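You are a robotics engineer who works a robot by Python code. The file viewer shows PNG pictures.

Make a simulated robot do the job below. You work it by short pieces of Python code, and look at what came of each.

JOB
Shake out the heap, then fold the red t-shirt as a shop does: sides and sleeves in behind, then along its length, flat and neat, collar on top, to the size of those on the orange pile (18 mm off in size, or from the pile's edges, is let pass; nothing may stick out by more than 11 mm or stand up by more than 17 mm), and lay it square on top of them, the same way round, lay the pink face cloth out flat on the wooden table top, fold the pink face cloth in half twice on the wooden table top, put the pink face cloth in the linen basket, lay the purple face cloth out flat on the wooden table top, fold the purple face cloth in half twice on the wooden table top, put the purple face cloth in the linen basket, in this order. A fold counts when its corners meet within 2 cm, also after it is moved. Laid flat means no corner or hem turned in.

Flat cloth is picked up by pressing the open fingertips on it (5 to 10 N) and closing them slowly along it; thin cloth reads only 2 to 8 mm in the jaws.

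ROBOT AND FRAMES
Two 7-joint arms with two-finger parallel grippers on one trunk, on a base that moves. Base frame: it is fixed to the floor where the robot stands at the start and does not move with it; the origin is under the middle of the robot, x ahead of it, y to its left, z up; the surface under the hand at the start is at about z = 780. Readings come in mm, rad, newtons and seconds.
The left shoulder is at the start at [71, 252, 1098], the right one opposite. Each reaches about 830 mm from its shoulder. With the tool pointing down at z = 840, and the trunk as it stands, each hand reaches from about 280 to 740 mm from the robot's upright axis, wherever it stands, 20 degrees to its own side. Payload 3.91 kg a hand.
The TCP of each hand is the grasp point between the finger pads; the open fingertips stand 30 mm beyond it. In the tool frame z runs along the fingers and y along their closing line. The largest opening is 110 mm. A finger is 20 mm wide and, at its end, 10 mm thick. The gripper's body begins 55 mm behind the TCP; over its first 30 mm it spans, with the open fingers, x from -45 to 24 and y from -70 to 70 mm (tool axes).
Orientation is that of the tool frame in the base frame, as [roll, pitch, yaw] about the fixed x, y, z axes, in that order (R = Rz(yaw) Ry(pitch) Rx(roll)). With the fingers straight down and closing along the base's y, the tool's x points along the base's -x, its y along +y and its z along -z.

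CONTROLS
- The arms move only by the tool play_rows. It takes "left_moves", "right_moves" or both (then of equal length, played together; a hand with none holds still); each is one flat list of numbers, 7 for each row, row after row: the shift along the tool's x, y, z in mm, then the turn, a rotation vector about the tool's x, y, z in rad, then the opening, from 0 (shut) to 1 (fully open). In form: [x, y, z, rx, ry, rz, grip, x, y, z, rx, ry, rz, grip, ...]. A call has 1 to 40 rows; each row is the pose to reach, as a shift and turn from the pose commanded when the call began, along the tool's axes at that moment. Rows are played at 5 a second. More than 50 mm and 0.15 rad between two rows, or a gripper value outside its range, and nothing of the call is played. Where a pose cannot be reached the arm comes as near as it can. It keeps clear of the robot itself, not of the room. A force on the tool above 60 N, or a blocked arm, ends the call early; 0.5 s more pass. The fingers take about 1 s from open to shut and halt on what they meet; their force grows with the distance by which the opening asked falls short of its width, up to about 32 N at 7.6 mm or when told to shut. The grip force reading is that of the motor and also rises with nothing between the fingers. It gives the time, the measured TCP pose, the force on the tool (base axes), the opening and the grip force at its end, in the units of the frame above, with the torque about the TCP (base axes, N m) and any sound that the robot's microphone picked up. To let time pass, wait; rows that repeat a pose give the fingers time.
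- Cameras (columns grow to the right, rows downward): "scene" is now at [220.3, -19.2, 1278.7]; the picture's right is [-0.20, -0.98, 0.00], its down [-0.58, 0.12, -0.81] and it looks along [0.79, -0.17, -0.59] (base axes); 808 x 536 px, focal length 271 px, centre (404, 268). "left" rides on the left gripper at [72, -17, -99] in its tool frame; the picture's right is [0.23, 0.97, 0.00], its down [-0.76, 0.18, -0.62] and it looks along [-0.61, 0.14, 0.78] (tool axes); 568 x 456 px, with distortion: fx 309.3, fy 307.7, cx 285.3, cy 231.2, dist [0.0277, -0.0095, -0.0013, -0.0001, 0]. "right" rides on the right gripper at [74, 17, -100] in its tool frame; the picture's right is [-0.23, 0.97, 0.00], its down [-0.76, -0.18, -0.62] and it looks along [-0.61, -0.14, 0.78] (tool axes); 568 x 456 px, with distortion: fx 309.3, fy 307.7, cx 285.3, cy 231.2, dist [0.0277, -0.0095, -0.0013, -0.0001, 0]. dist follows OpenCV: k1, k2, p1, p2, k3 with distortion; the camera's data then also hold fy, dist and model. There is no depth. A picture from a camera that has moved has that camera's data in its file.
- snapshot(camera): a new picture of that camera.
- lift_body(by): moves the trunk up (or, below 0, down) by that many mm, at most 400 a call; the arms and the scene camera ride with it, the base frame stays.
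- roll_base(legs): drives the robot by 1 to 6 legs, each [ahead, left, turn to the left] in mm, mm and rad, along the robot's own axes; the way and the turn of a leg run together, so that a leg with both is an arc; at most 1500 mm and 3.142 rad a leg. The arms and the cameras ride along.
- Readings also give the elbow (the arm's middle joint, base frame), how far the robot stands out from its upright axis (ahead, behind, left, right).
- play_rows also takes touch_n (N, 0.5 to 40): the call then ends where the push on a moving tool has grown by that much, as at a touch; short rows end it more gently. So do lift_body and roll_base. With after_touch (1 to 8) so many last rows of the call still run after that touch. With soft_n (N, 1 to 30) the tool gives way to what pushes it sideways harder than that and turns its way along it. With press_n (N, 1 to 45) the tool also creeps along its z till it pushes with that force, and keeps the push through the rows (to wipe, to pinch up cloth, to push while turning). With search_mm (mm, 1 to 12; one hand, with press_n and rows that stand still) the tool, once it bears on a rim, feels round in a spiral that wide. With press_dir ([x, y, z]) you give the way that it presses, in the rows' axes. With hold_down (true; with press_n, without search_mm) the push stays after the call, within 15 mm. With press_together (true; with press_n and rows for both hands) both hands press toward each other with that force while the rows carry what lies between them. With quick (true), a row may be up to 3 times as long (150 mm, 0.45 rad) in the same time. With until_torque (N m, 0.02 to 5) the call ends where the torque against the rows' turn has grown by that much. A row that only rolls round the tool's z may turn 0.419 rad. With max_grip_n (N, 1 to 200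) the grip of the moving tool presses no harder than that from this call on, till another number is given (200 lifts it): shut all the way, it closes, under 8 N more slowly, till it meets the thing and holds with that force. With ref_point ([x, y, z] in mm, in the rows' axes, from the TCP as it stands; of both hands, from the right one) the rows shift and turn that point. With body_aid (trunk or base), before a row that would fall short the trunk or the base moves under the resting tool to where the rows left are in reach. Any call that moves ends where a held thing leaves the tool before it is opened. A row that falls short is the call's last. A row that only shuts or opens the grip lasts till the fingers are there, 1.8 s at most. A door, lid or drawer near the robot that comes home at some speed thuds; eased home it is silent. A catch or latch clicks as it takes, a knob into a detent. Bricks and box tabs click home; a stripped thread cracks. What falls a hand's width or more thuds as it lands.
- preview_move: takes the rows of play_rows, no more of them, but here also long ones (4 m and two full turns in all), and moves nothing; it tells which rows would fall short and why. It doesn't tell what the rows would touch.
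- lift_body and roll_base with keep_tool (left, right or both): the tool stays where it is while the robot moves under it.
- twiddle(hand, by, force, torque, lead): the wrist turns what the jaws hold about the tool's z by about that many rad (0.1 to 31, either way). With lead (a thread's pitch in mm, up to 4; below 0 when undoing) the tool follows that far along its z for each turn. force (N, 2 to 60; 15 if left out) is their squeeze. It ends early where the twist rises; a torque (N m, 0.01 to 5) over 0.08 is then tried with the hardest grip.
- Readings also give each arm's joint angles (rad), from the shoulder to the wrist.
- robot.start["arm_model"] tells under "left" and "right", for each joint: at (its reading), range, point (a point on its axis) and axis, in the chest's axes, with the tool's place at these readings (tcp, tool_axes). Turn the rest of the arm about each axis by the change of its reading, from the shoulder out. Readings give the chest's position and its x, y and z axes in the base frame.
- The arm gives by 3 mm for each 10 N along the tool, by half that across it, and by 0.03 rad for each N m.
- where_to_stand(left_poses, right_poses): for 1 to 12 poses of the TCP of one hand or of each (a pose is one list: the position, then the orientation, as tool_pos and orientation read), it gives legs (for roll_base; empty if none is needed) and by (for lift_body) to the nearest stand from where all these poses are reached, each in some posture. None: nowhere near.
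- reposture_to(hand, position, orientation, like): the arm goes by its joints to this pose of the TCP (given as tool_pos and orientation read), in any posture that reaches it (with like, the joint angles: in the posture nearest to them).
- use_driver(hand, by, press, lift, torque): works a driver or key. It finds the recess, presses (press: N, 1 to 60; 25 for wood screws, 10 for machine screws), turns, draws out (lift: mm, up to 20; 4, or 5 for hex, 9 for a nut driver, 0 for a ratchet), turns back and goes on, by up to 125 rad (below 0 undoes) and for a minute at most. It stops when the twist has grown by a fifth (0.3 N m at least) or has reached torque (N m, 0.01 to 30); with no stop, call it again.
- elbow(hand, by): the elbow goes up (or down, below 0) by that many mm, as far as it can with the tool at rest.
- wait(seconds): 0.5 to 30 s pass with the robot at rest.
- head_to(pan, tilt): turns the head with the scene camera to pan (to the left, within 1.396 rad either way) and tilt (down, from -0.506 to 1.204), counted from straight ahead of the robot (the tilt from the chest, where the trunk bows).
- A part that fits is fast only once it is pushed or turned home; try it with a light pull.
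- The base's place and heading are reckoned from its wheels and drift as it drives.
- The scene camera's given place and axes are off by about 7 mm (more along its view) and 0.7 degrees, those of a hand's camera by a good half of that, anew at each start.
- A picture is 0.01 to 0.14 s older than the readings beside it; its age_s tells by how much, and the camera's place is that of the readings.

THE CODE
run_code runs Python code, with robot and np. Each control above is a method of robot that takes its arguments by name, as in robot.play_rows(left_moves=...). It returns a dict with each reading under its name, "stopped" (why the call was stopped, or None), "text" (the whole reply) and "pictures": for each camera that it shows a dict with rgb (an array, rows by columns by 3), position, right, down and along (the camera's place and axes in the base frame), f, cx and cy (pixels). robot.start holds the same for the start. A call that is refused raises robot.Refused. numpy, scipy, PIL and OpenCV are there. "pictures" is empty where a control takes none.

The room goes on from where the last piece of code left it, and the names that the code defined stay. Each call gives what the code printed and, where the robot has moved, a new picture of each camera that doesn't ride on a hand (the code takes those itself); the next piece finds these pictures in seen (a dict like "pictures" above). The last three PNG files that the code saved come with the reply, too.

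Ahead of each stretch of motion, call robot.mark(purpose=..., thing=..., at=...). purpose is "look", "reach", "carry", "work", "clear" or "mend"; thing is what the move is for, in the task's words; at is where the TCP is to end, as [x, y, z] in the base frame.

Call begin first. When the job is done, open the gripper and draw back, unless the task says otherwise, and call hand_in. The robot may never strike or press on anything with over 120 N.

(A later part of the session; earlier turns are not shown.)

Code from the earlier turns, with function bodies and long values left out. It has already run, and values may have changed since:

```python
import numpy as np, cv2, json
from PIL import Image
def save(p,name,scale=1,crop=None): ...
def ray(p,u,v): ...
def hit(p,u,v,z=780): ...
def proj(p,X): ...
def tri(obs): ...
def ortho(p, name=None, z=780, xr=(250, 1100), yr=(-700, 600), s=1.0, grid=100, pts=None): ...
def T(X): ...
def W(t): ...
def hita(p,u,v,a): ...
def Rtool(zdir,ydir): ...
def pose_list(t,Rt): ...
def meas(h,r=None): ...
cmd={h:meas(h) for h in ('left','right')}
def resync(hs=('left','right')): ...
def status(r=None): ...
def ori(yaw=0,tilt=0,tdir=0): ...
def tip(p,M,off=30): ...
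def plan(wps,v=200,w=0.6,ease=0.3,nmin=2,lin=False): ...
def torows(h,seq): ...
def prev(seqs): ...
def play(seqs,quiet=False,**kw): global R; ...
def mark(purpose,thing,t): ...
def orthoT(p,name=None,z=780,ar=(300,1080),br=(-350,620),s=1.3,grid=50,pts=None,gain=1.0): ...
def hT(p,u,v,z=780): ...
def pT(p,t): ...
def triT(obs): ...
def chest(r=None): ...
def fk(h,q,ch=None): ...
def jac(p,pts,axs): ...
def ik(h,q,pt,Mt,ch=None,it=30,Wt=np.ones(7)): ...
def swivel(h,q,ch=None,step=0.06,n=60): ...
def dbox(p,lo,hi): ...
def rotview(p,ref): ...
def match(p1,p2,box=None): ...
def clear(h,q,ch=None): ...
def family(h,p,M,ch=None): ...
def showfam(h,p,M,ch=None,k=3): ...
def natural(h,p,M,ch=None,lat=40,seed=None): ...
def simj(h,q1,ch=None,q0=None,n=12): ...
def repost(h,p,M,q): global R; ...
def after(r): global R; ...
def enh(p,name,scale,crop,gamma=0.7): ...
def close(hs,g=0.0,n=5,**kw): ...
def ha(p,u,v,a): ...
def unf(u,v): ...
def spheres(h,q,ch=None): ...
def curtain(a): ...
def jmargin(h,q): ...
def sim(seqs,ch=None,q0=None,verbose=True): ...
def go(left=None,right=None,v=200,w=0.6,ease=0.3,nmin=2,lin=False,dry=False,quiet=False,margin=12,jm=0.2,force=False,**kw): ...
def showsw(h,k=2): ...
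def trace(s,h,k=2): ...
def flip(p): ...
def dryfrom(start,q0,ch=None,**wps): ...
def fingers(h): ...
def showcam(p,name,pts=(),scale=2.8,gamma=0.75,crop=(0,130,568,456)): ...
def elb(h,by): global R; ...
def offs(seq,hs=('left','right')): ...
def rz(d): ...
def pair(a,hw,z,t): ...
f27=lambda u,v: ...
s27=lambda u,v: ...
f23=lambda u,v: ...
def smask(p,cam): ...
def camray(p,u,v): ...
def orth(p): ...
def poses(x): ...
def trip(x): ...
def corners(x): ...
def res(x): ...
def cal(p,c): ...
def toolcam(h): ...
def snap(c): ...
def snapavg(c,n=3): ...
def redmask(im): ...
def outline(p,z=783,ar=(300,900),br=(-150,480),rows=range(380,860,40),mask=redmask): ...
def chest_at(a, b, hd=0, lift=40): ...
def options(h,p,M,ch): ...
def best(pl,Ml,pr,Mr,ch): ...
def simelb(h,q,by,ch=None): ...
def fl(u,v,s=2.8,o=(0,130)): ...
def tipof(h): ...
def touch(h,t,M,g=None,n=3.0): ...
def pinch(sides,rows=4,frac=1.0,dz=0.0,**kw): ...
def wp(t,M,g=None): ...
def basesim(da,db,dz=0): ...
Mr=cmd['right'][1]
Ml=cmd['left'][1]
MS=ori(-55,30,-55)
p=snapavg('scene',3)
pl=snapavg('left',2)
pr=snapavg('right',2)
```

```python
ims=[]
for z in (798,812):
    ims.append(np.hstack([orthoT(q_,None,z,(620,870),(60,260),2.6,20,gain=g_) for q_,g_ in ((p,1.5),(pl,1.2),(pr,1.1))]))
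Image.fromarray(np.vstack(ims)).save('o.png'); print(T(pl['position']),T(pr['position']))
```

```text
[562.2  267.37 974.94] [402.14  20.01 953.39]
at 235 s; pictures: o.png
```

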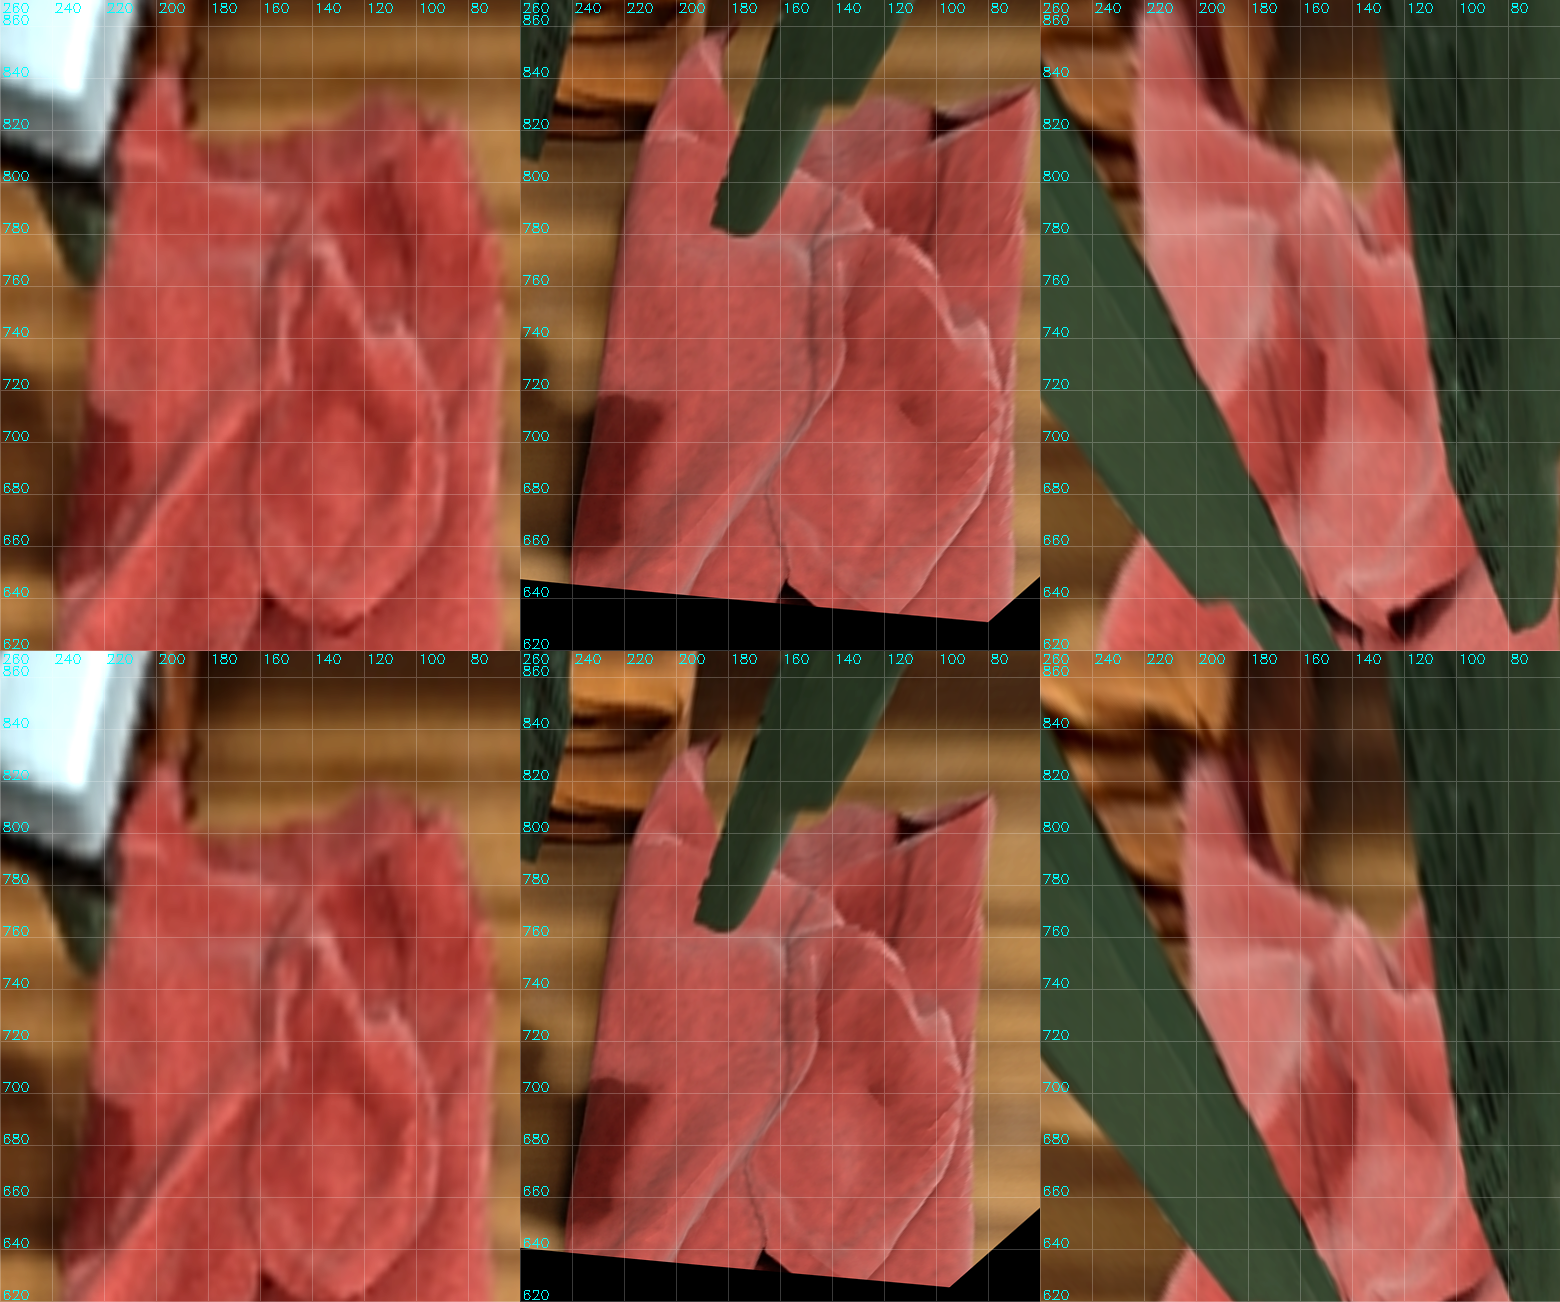

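```python
ML=ori(-5,32,-5)
mark('mend','red t-shirt',tip((764,153,803),ML))
after(robot.roll_base(legs=[[0,-30,0]]))
go(left=[wp((745,165,850),ori(-8,30,-8),0.3),wp((762,153,822),ML,0.3),wp((764,153,804),ML,0.3)],v=110,jm=0.17)
pl=snapavg('left',2); showcam(pl,'l.png')
```

```text
t 236.5 stopped None
  left [677.9 216.  912.2] z [ 0.4  -0.15 -0.91] y [ 0.34  0.94 -0.  ] w 34.8 gf 0.0 F [ 0.3 -0.9 -0.4] elb [376. 409. 953.] q [ 1.35  0.03 -0.61  1.38  0.43 -1.68  0.3 ]
  right [506.8  31.9 905.1] z [ 0.41  0.29 -0.86] y [-0.51  0.86  0.05] w 31.5 gf 0.1 F [0.1 0.  0.2] elb [ 331. -315. 1041.] q [ 1.57  0.83 -1.3   2.22  0.92 -1.3   0.85]
base [ 40.74 159.46] 0.006 [670.0, 290.0, 320.0, 550.0] chest [  85.16  161.28 1151.  ] [ 0.9   0.01 -0.44] [-405.0, 109.0]
  sim left ikerr 0.1 jm 0.19 j2 {'shelf': (78, 'wrist'), 'table': (72, 'cam')} q [ 1.46 -0.22 -0.68  0.72  0.17 -1.18  0.55] elb [385. 326. 990.]
left joints allow a turn about the tool's z of: [3.84, -1.396]|stops so far: 4
t 238.6 stopped None
  left [747.3 154.2 829.7] z [ 0.53 -0.05 -0.85] y [ 0.09  1.   -0.  ] w 31.8 gf 0.0 F [ 0.6 -0.8  0.1] elb [384. 326. 988.] q [ 1.46 -0.22 -0.67  0.74  0.16 -1.18  0.55]
  right [506.7  32.  905.2] z [ 0.41  0.29 -0.86] y [-0.51  0.86  0.05] w 31.5 gf 0.0 F [0.2 0.1 0.3] elb [ 331. -315. 1041.] q [ 1.57  0.83 -1.3   2.22  0.92 -1.3   0.85]
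at 239 s; pictures: scene, l.png
```

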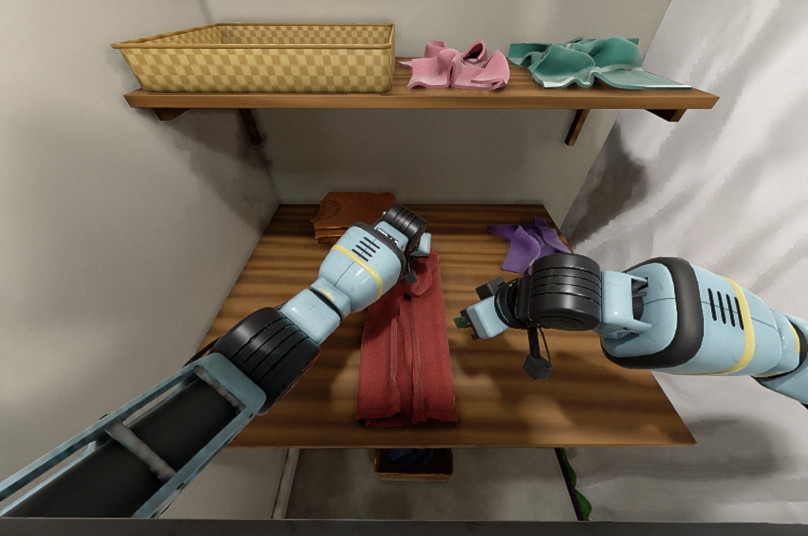

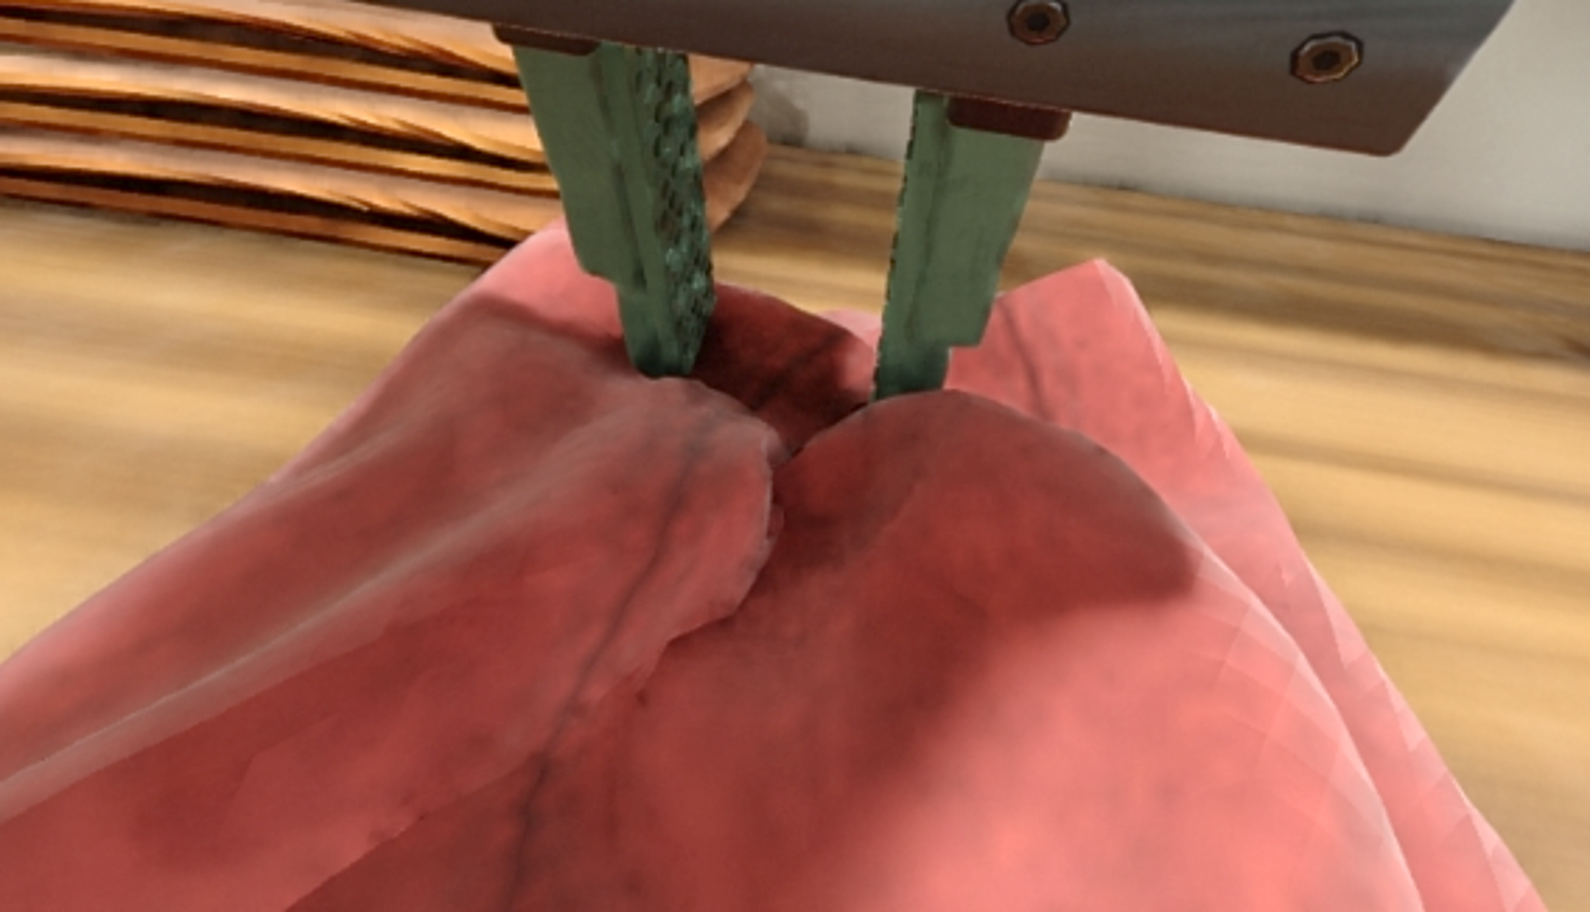

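```python
close(['left'],0,n=3)
pl=snapavg('left',2); showcam(pl,'l0.png')
mark('mend','red t-shirt',tip((768,205,830),ML))
go(left=[wp((765,165,824),ML),wp((768,205,832),ML)],v=50,jm=0.17)
p=snapavg('scene',3); pl=snapavg('left',2); pr=snapavg('right',2)
showcam(pl,'l.png',crop=(0,130,568,456)); orthoT(pl,'o.png',788,(620,880),(40,320),4,20,gain=1.2)
```

```text
left joints allow a turn about the tool's z of: [3.84, -1.396]|stops so far: 4
t 245.0 stopped None
  left [747.9 154.9 829.6] z [ 0.52 -0.05 -0.85] y [0.09 1.   0.  ] w 1.2 gf 0.1 F [ 0.5 -0.9 -0.2] elb [385. 326. 989.] q [ 1.46 -0.22 -0.67  0.72  0.17 -1.18  0.55]
  right [506.7  32.  905.2] z [ 0.41  0.29 -0.86] y [-0.51  0.86  0.05] w 31.5 gf 0.0 F [0.3 0.  0.2] elb [ 331. -315. 1041.] q [ 1.57  0.83 -1.3   2.22  0.92 -1.3   0.85]
  sim left ikerr 0.2 jm 0.19 j2 {'table': (75, 'cam')} q [ 1.43 -0.09 -0.63  0.94  0.22 -1.3   0.48] elb [387. 367. 975.]
left joints allow a turn about the tool's z of: [3.84, -2.094]|stops so far: 4
t 247.1 stopped None
  left [751.5 206.9 857.3] z [ 0.53 -0.04 -0.85] y [0.09 1.   0.  ] w 0.0 gf 24.9 F [ 0.5 -1.1 -0.3] elb [387. 366. 974.] q [ 1.42 -0.09 -0.62  0.94  0.21 -1.31  0.48]
  right [506.8  31.9 905.2] z [ 0.41  0.29 -0.86] y [-0.51  0.86  0.05] w 31.5 gf 0.0 F [0.3 0.  0.2] elb [ 331. -315. 1041.] q [ 1.57  0.83 -1.3   2.22  0.92 -1.3   0.85]
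at 247 s; pictures: scene, l0.png, l.png, o.png
```

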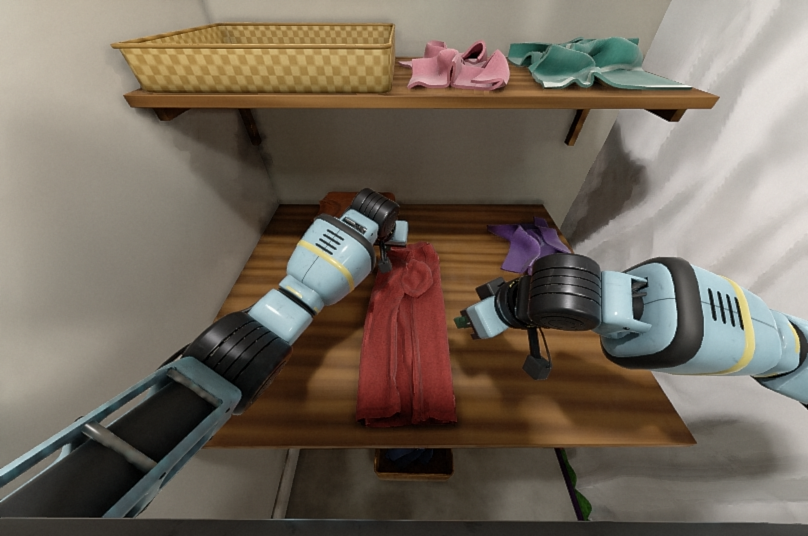

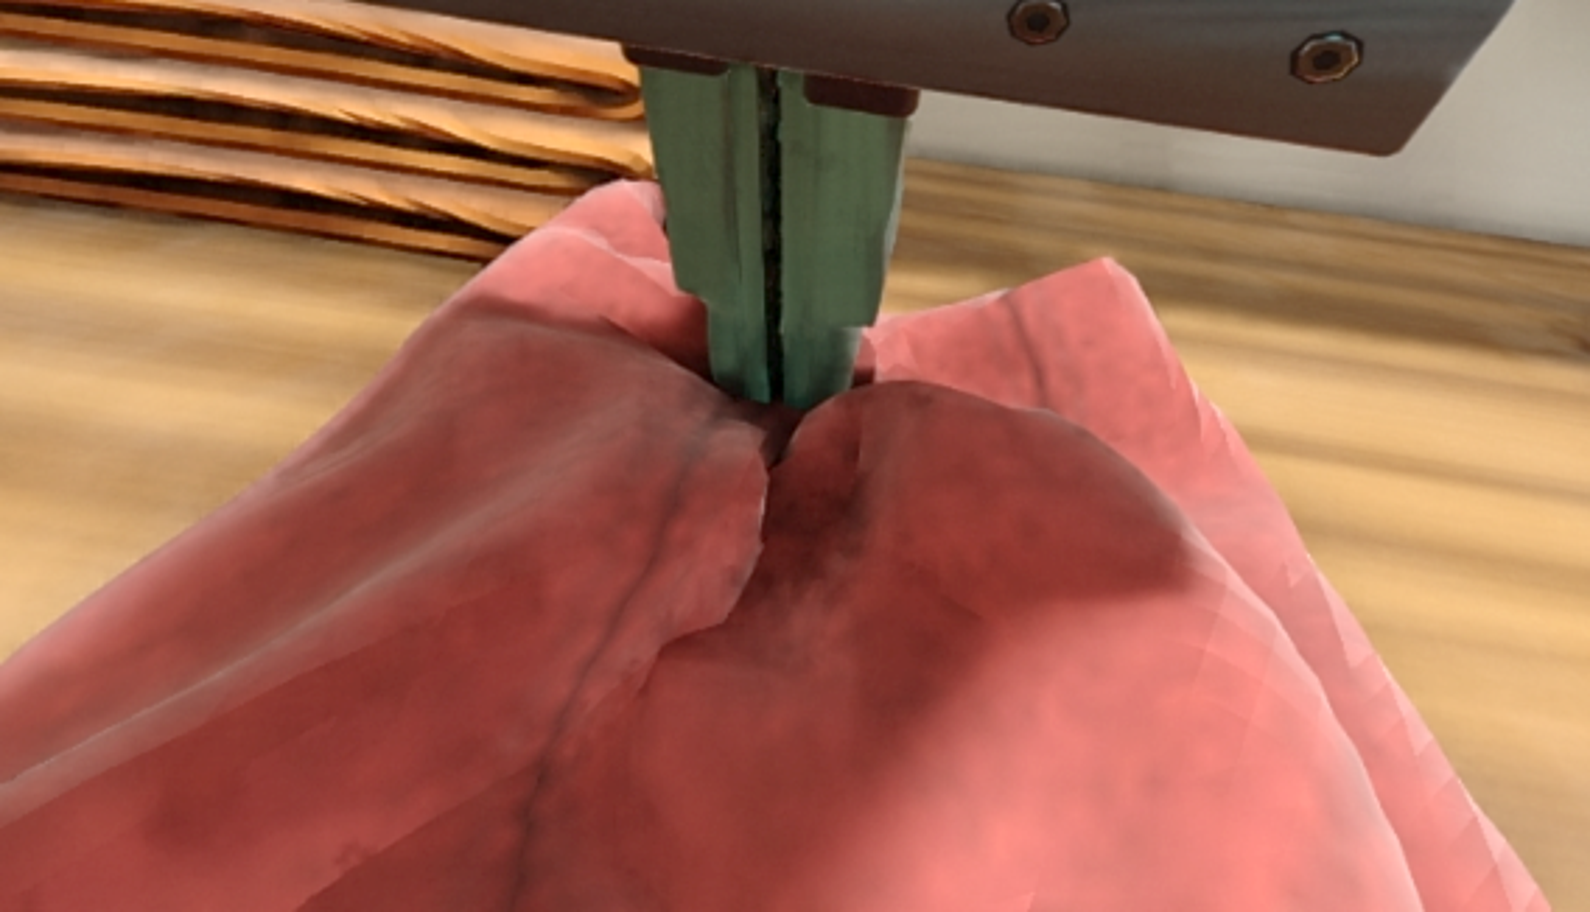

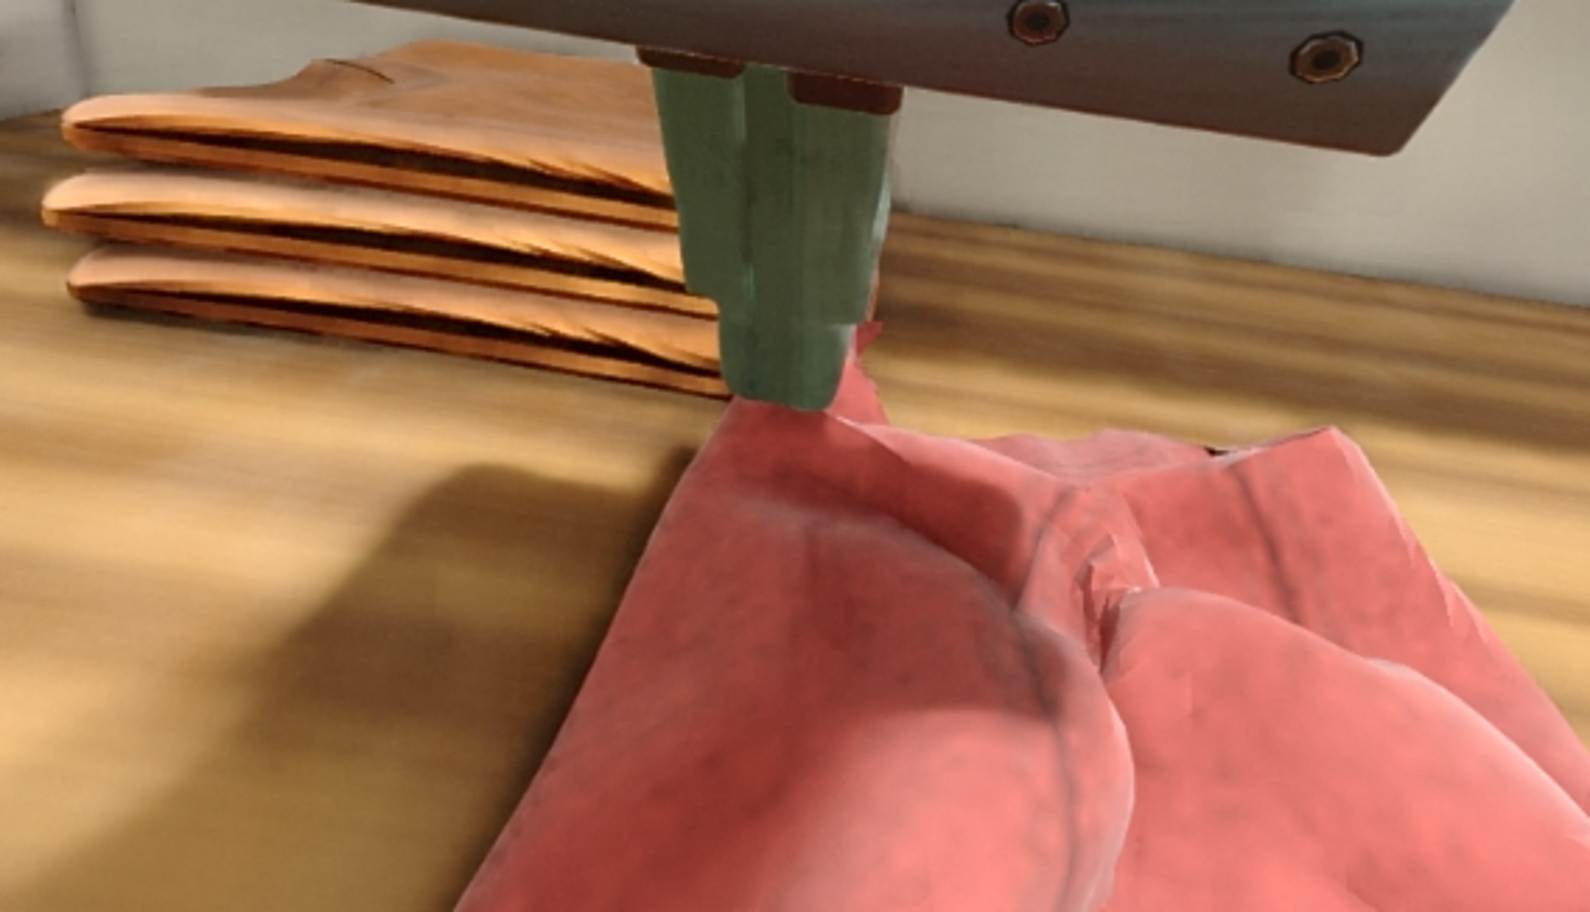

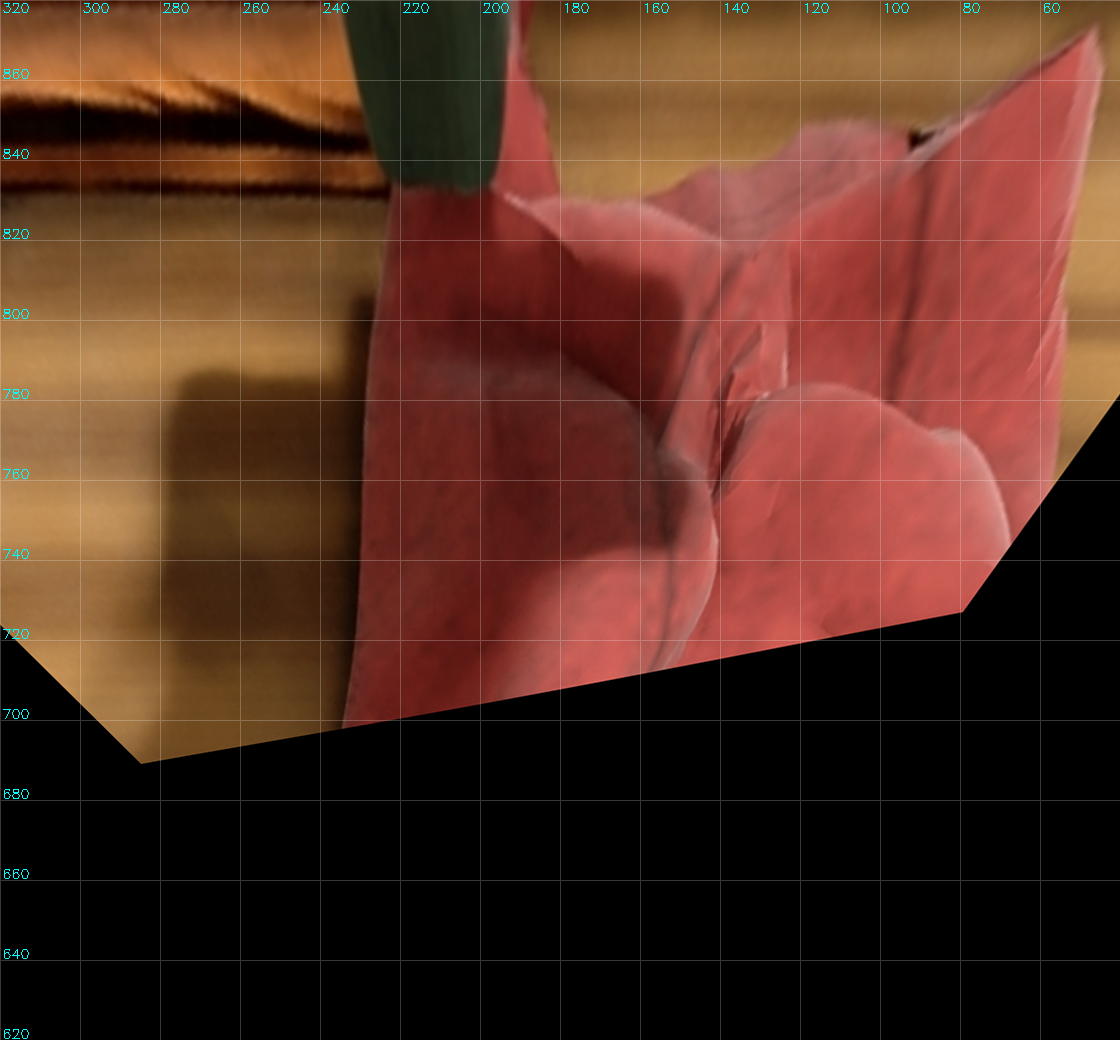

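```python
ML=ori(-15,32,-15)
mark('mend','red t-shirt',tip((768,222,793),ML))
go(left=[wp((768,178,826),ML,0),wp((768,172,803),ML,0)],v=70,quiet=True,jm=0.17)
touch('left',(768,172,786),ML,n=2.5)
pl0=snapavg('left',2); showcam(pl0,'l0.png')
t=tipof('left')
go(left=[wp(t+[0,25,0],ML,0)],v=40,jm=0.17)
pl=snapavg('left',2); showcam(pl,'l.png')
Image.fromarray(np.hstack([orthoT(q_,None,786,(660,880),(40,300),3,20,gain=1.2) for q_ in (pl0,pl)])).save('o.png')
```

```text
left joints allow a turn about the tool's z of: [3.665, -2.094]|stops so far: 4
left joints allow a turn about the tool's z of: [3.665, -1.92]|stops so far: 4|stopped in row 4 (left hand): the force on the tool changed by as much as was asked; the commanded pose now lies on the row's line, as far along as the tool got
left touch at [767.96 172.24 793.36] F [ 0.4 -0.7  1.7] True
  sim left ikerr 0.1 jm 0.26 j2 {'table': (61, 'cam')} q [ 1.39 -0.09 -0.62  0.86  0.3  -1.16  0.28] elb [381. 369. 966.]
left joints allow a turn about the tool's z of: [3.665, -2.269]|stops so far: 4
t 251.1 stopped None
  left [752.6 201.4 818.4] z [ 0.51 -0.14 -0.85] y [0.26 0.97 0.  ] w 0.0 gf 25.0 F [ 0.5 -1.7  1. ] elb [382. 369. 966.] q [ 1.4  -0.09 -0.62  0.86  0.3  -1.17  0.27]
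  right [506.7  31.9 905.2] z [ 0.41  0.29 -0.86] y [-0.51  0.86  0.05] w 31.5 gf 0.0 F [ 0.3 -0.1  0. ] elb [ 331. -314. 1041.] q [ 1.57  0.83 -1.3   2.22  0.92 -1.3   0.85]
at 251 s; pictures: scene, l0.png, l.png, o.png
```

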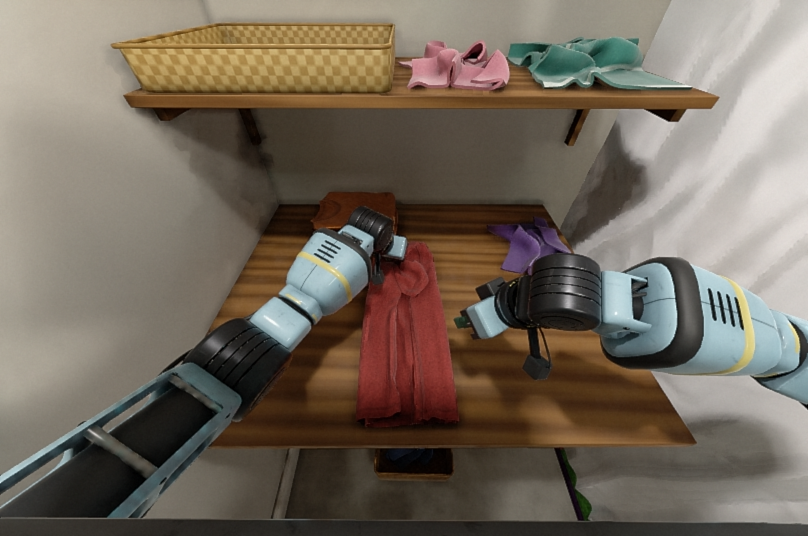

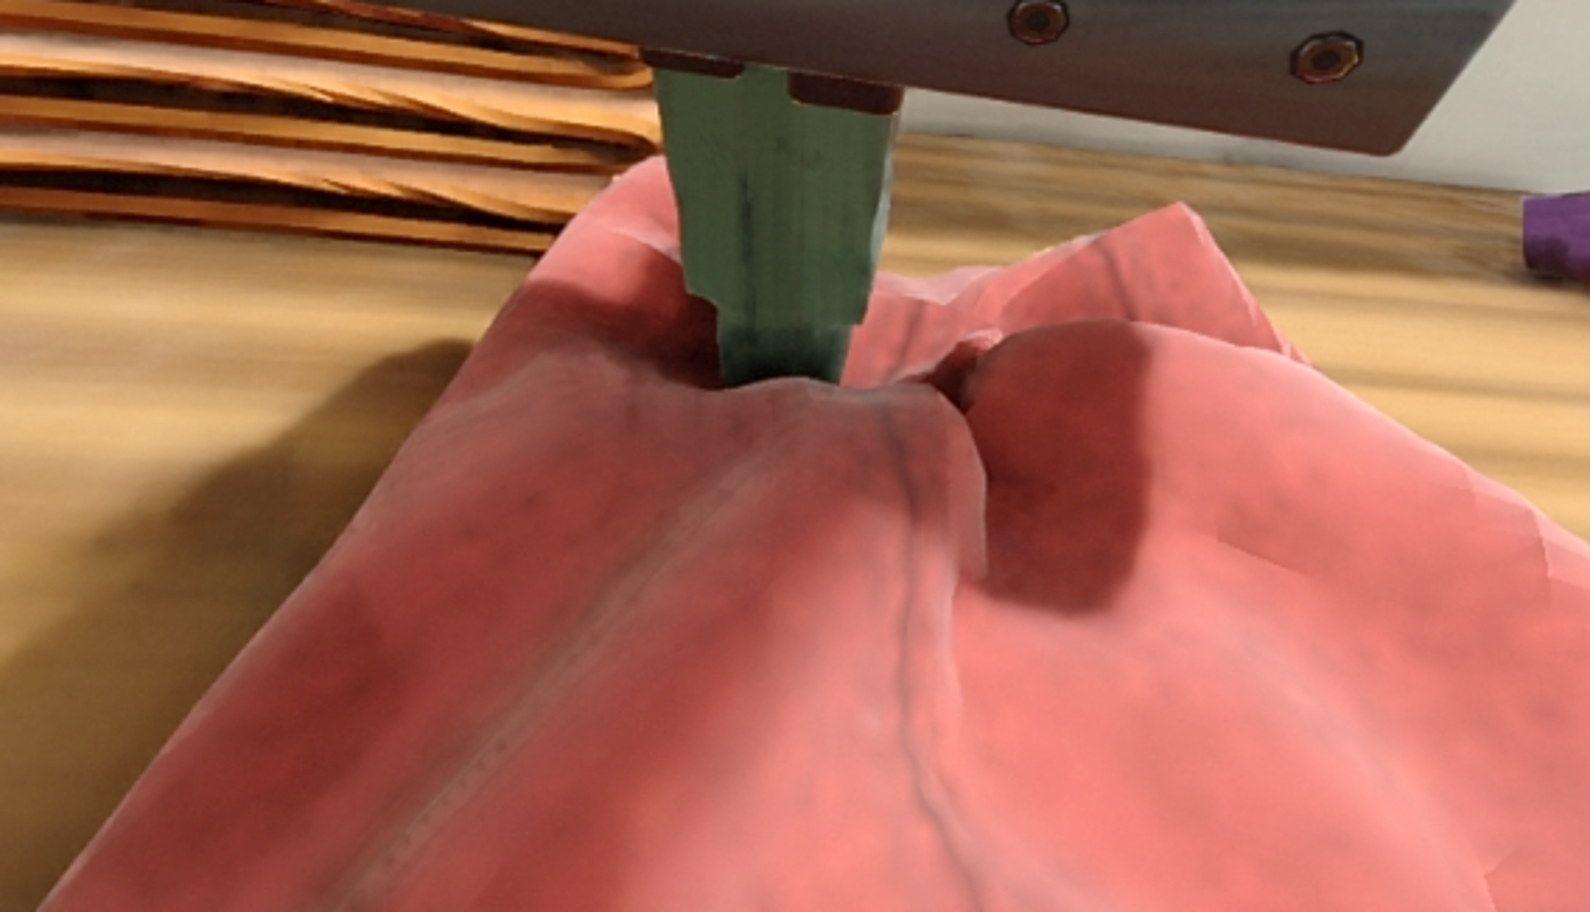

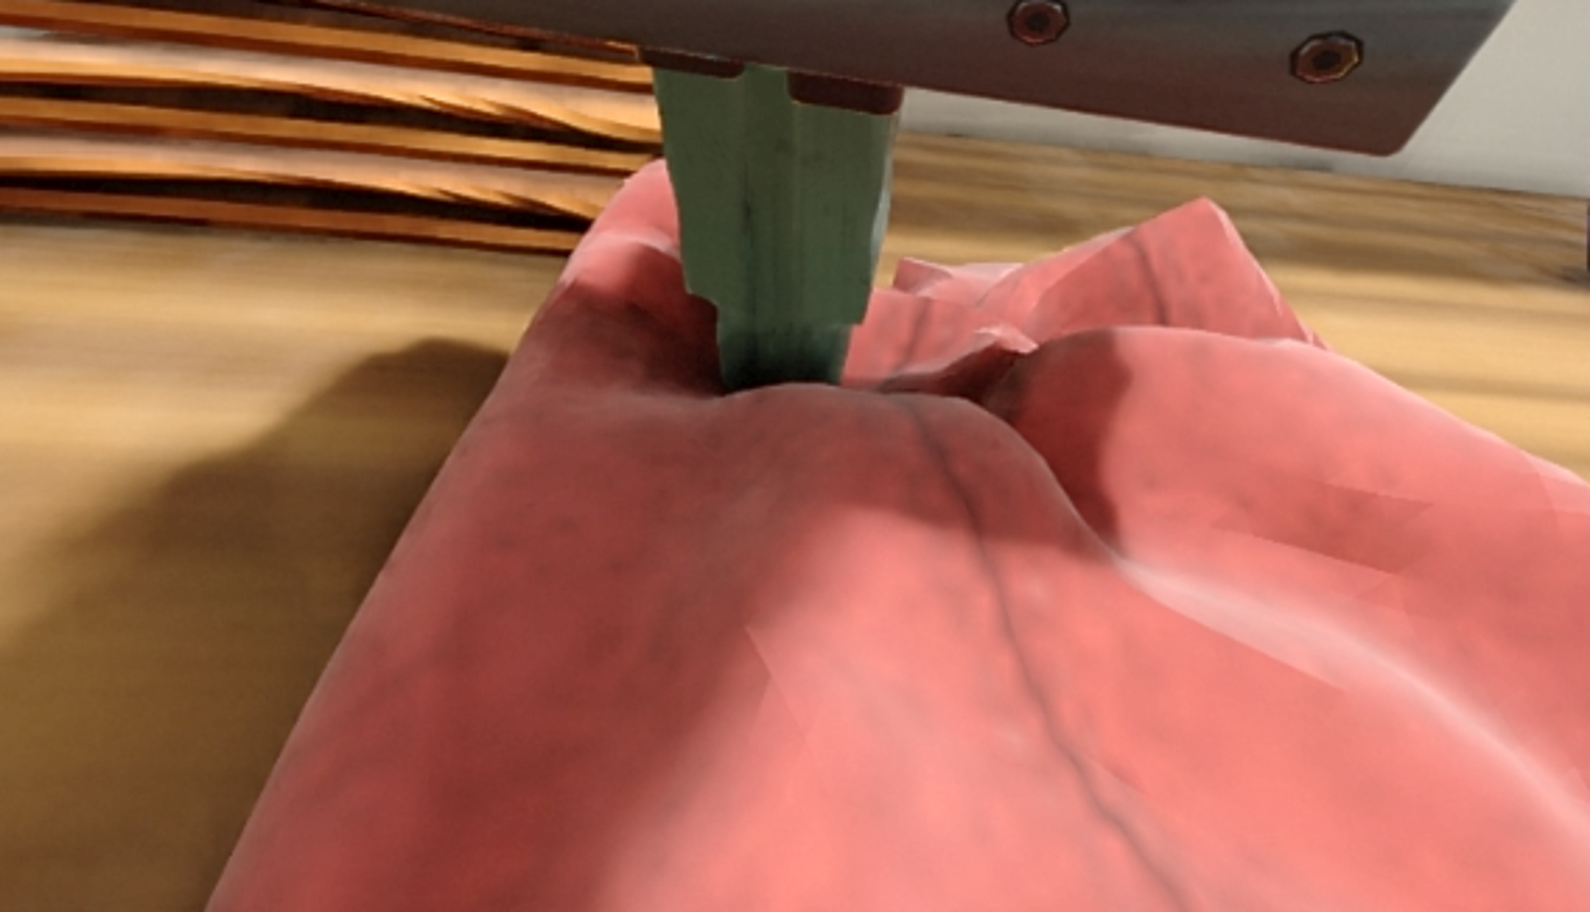

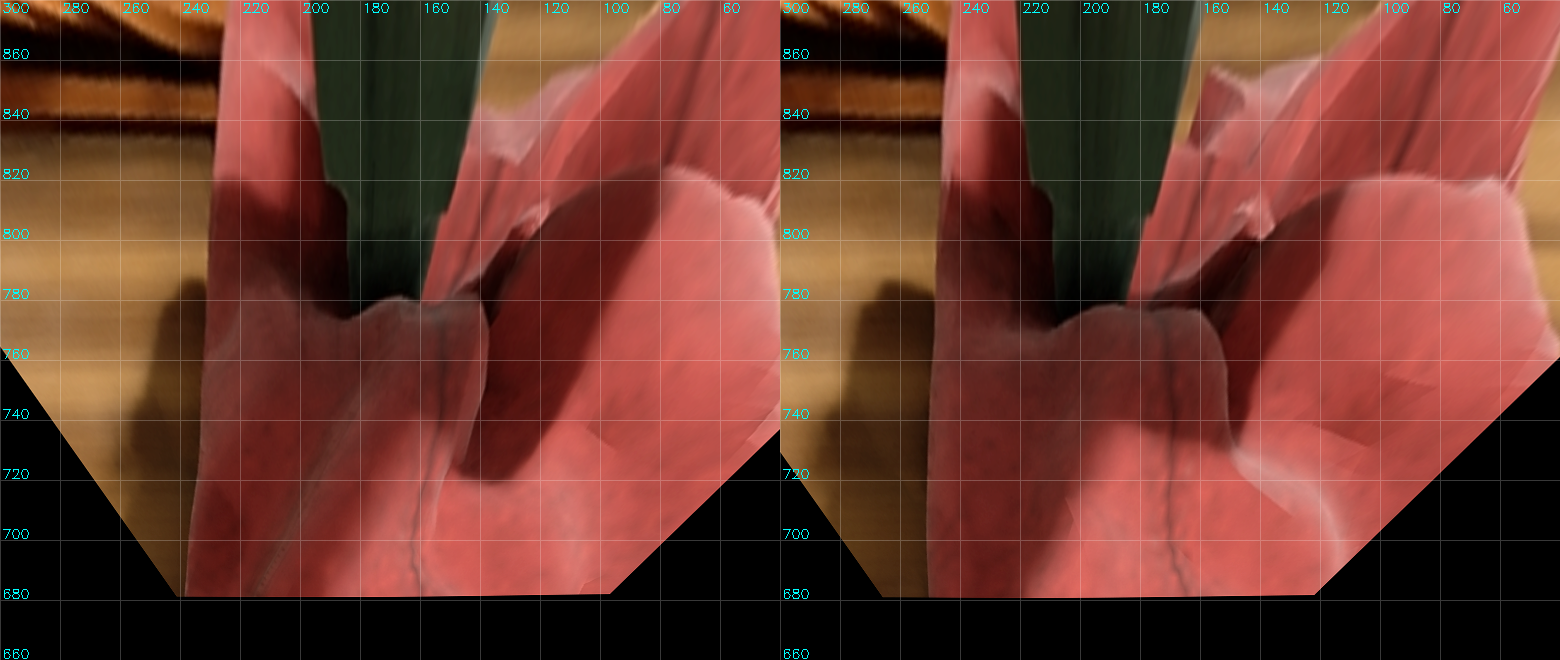

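```python
MR=ori(45,37,45)
mark('mend','red t-shirt',tip((770,150,850),MR))
go(left=[wp((764,199,830),ML,0.1),wp((720,270,880),ori(-22,28,-22),0.3),wp((700,320,885),ori(-35,28,-35),0.3)],
   right=[wp((525,45,880),ori(30,30,35),0.3),wp((640,85,875),ori(38,34,40),0.3),wp((745,130,858),MR,0.33)],v=180)
p=snapavg('scene',3); pl=snapavg('left',2); pr=snapavg('right',2)
showcam(pl,'l.png'); showcam(pr,'r.png')
ims=[]
for z in (798,812):
    ims.append(np.hstack([orthoT(q_,None,z,(620,870),(70,270),2.6,20,gain=g_) for q_,g_ in ((p,1.5),(pl,1.2),(pr,1.1))]))
Image.fromarray(np.vstack(ims)).save('o.png')
```

```text
sim left ikerr 0.1 jm 0.32 j2 {'wall': (29, 'elbow'), 'shelf': (72, 'wrist'), 'table': (73, 'cam')} q [ 1.3   0.27 -0.47  1.45  0.68 -1.61 -0.12] elb [361. 491. 946.]
  sim right ikerr 0.1 jm 0.39 j4 {} q [ 1.69  0.31 -1.3   1.14  1.21 -0.94  0.  ] elb [ 415. -162. 1041.]
  arm-arm 125
left joints allow a turn about the tool's z of: [3.142, -3.316]|right joints allow a turn about the tool's z of: [3.665, -2.967]|stops so far: 4
t 254.0 stopped None
  left [687.8 327.5 911.6] z [ 0.39 -0.27 -0.88] y [0.57 0.82 0.  ] w 33.0 gf 0.1 F [ 0.2 -1.  -0.1] elb [360. 489. 945.] q [ 1.3   0.26 -0.46  1.46  0.66 -1.62 -0.12]
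  right [732.6 117.5 882.4] z [ 0.42  0.43 -0.8 ] y [-0.71  0.71  0.  ] w 34.5 gf 0.1 F [0.3 0.2 0.2] elb [ 414. -160. 1038.] q [ 1.68  0.3  -1.27  1.13  1.2  -0.95 -0.01]
at 254 s; pictures: scene, l.png, r.png, o.png
```

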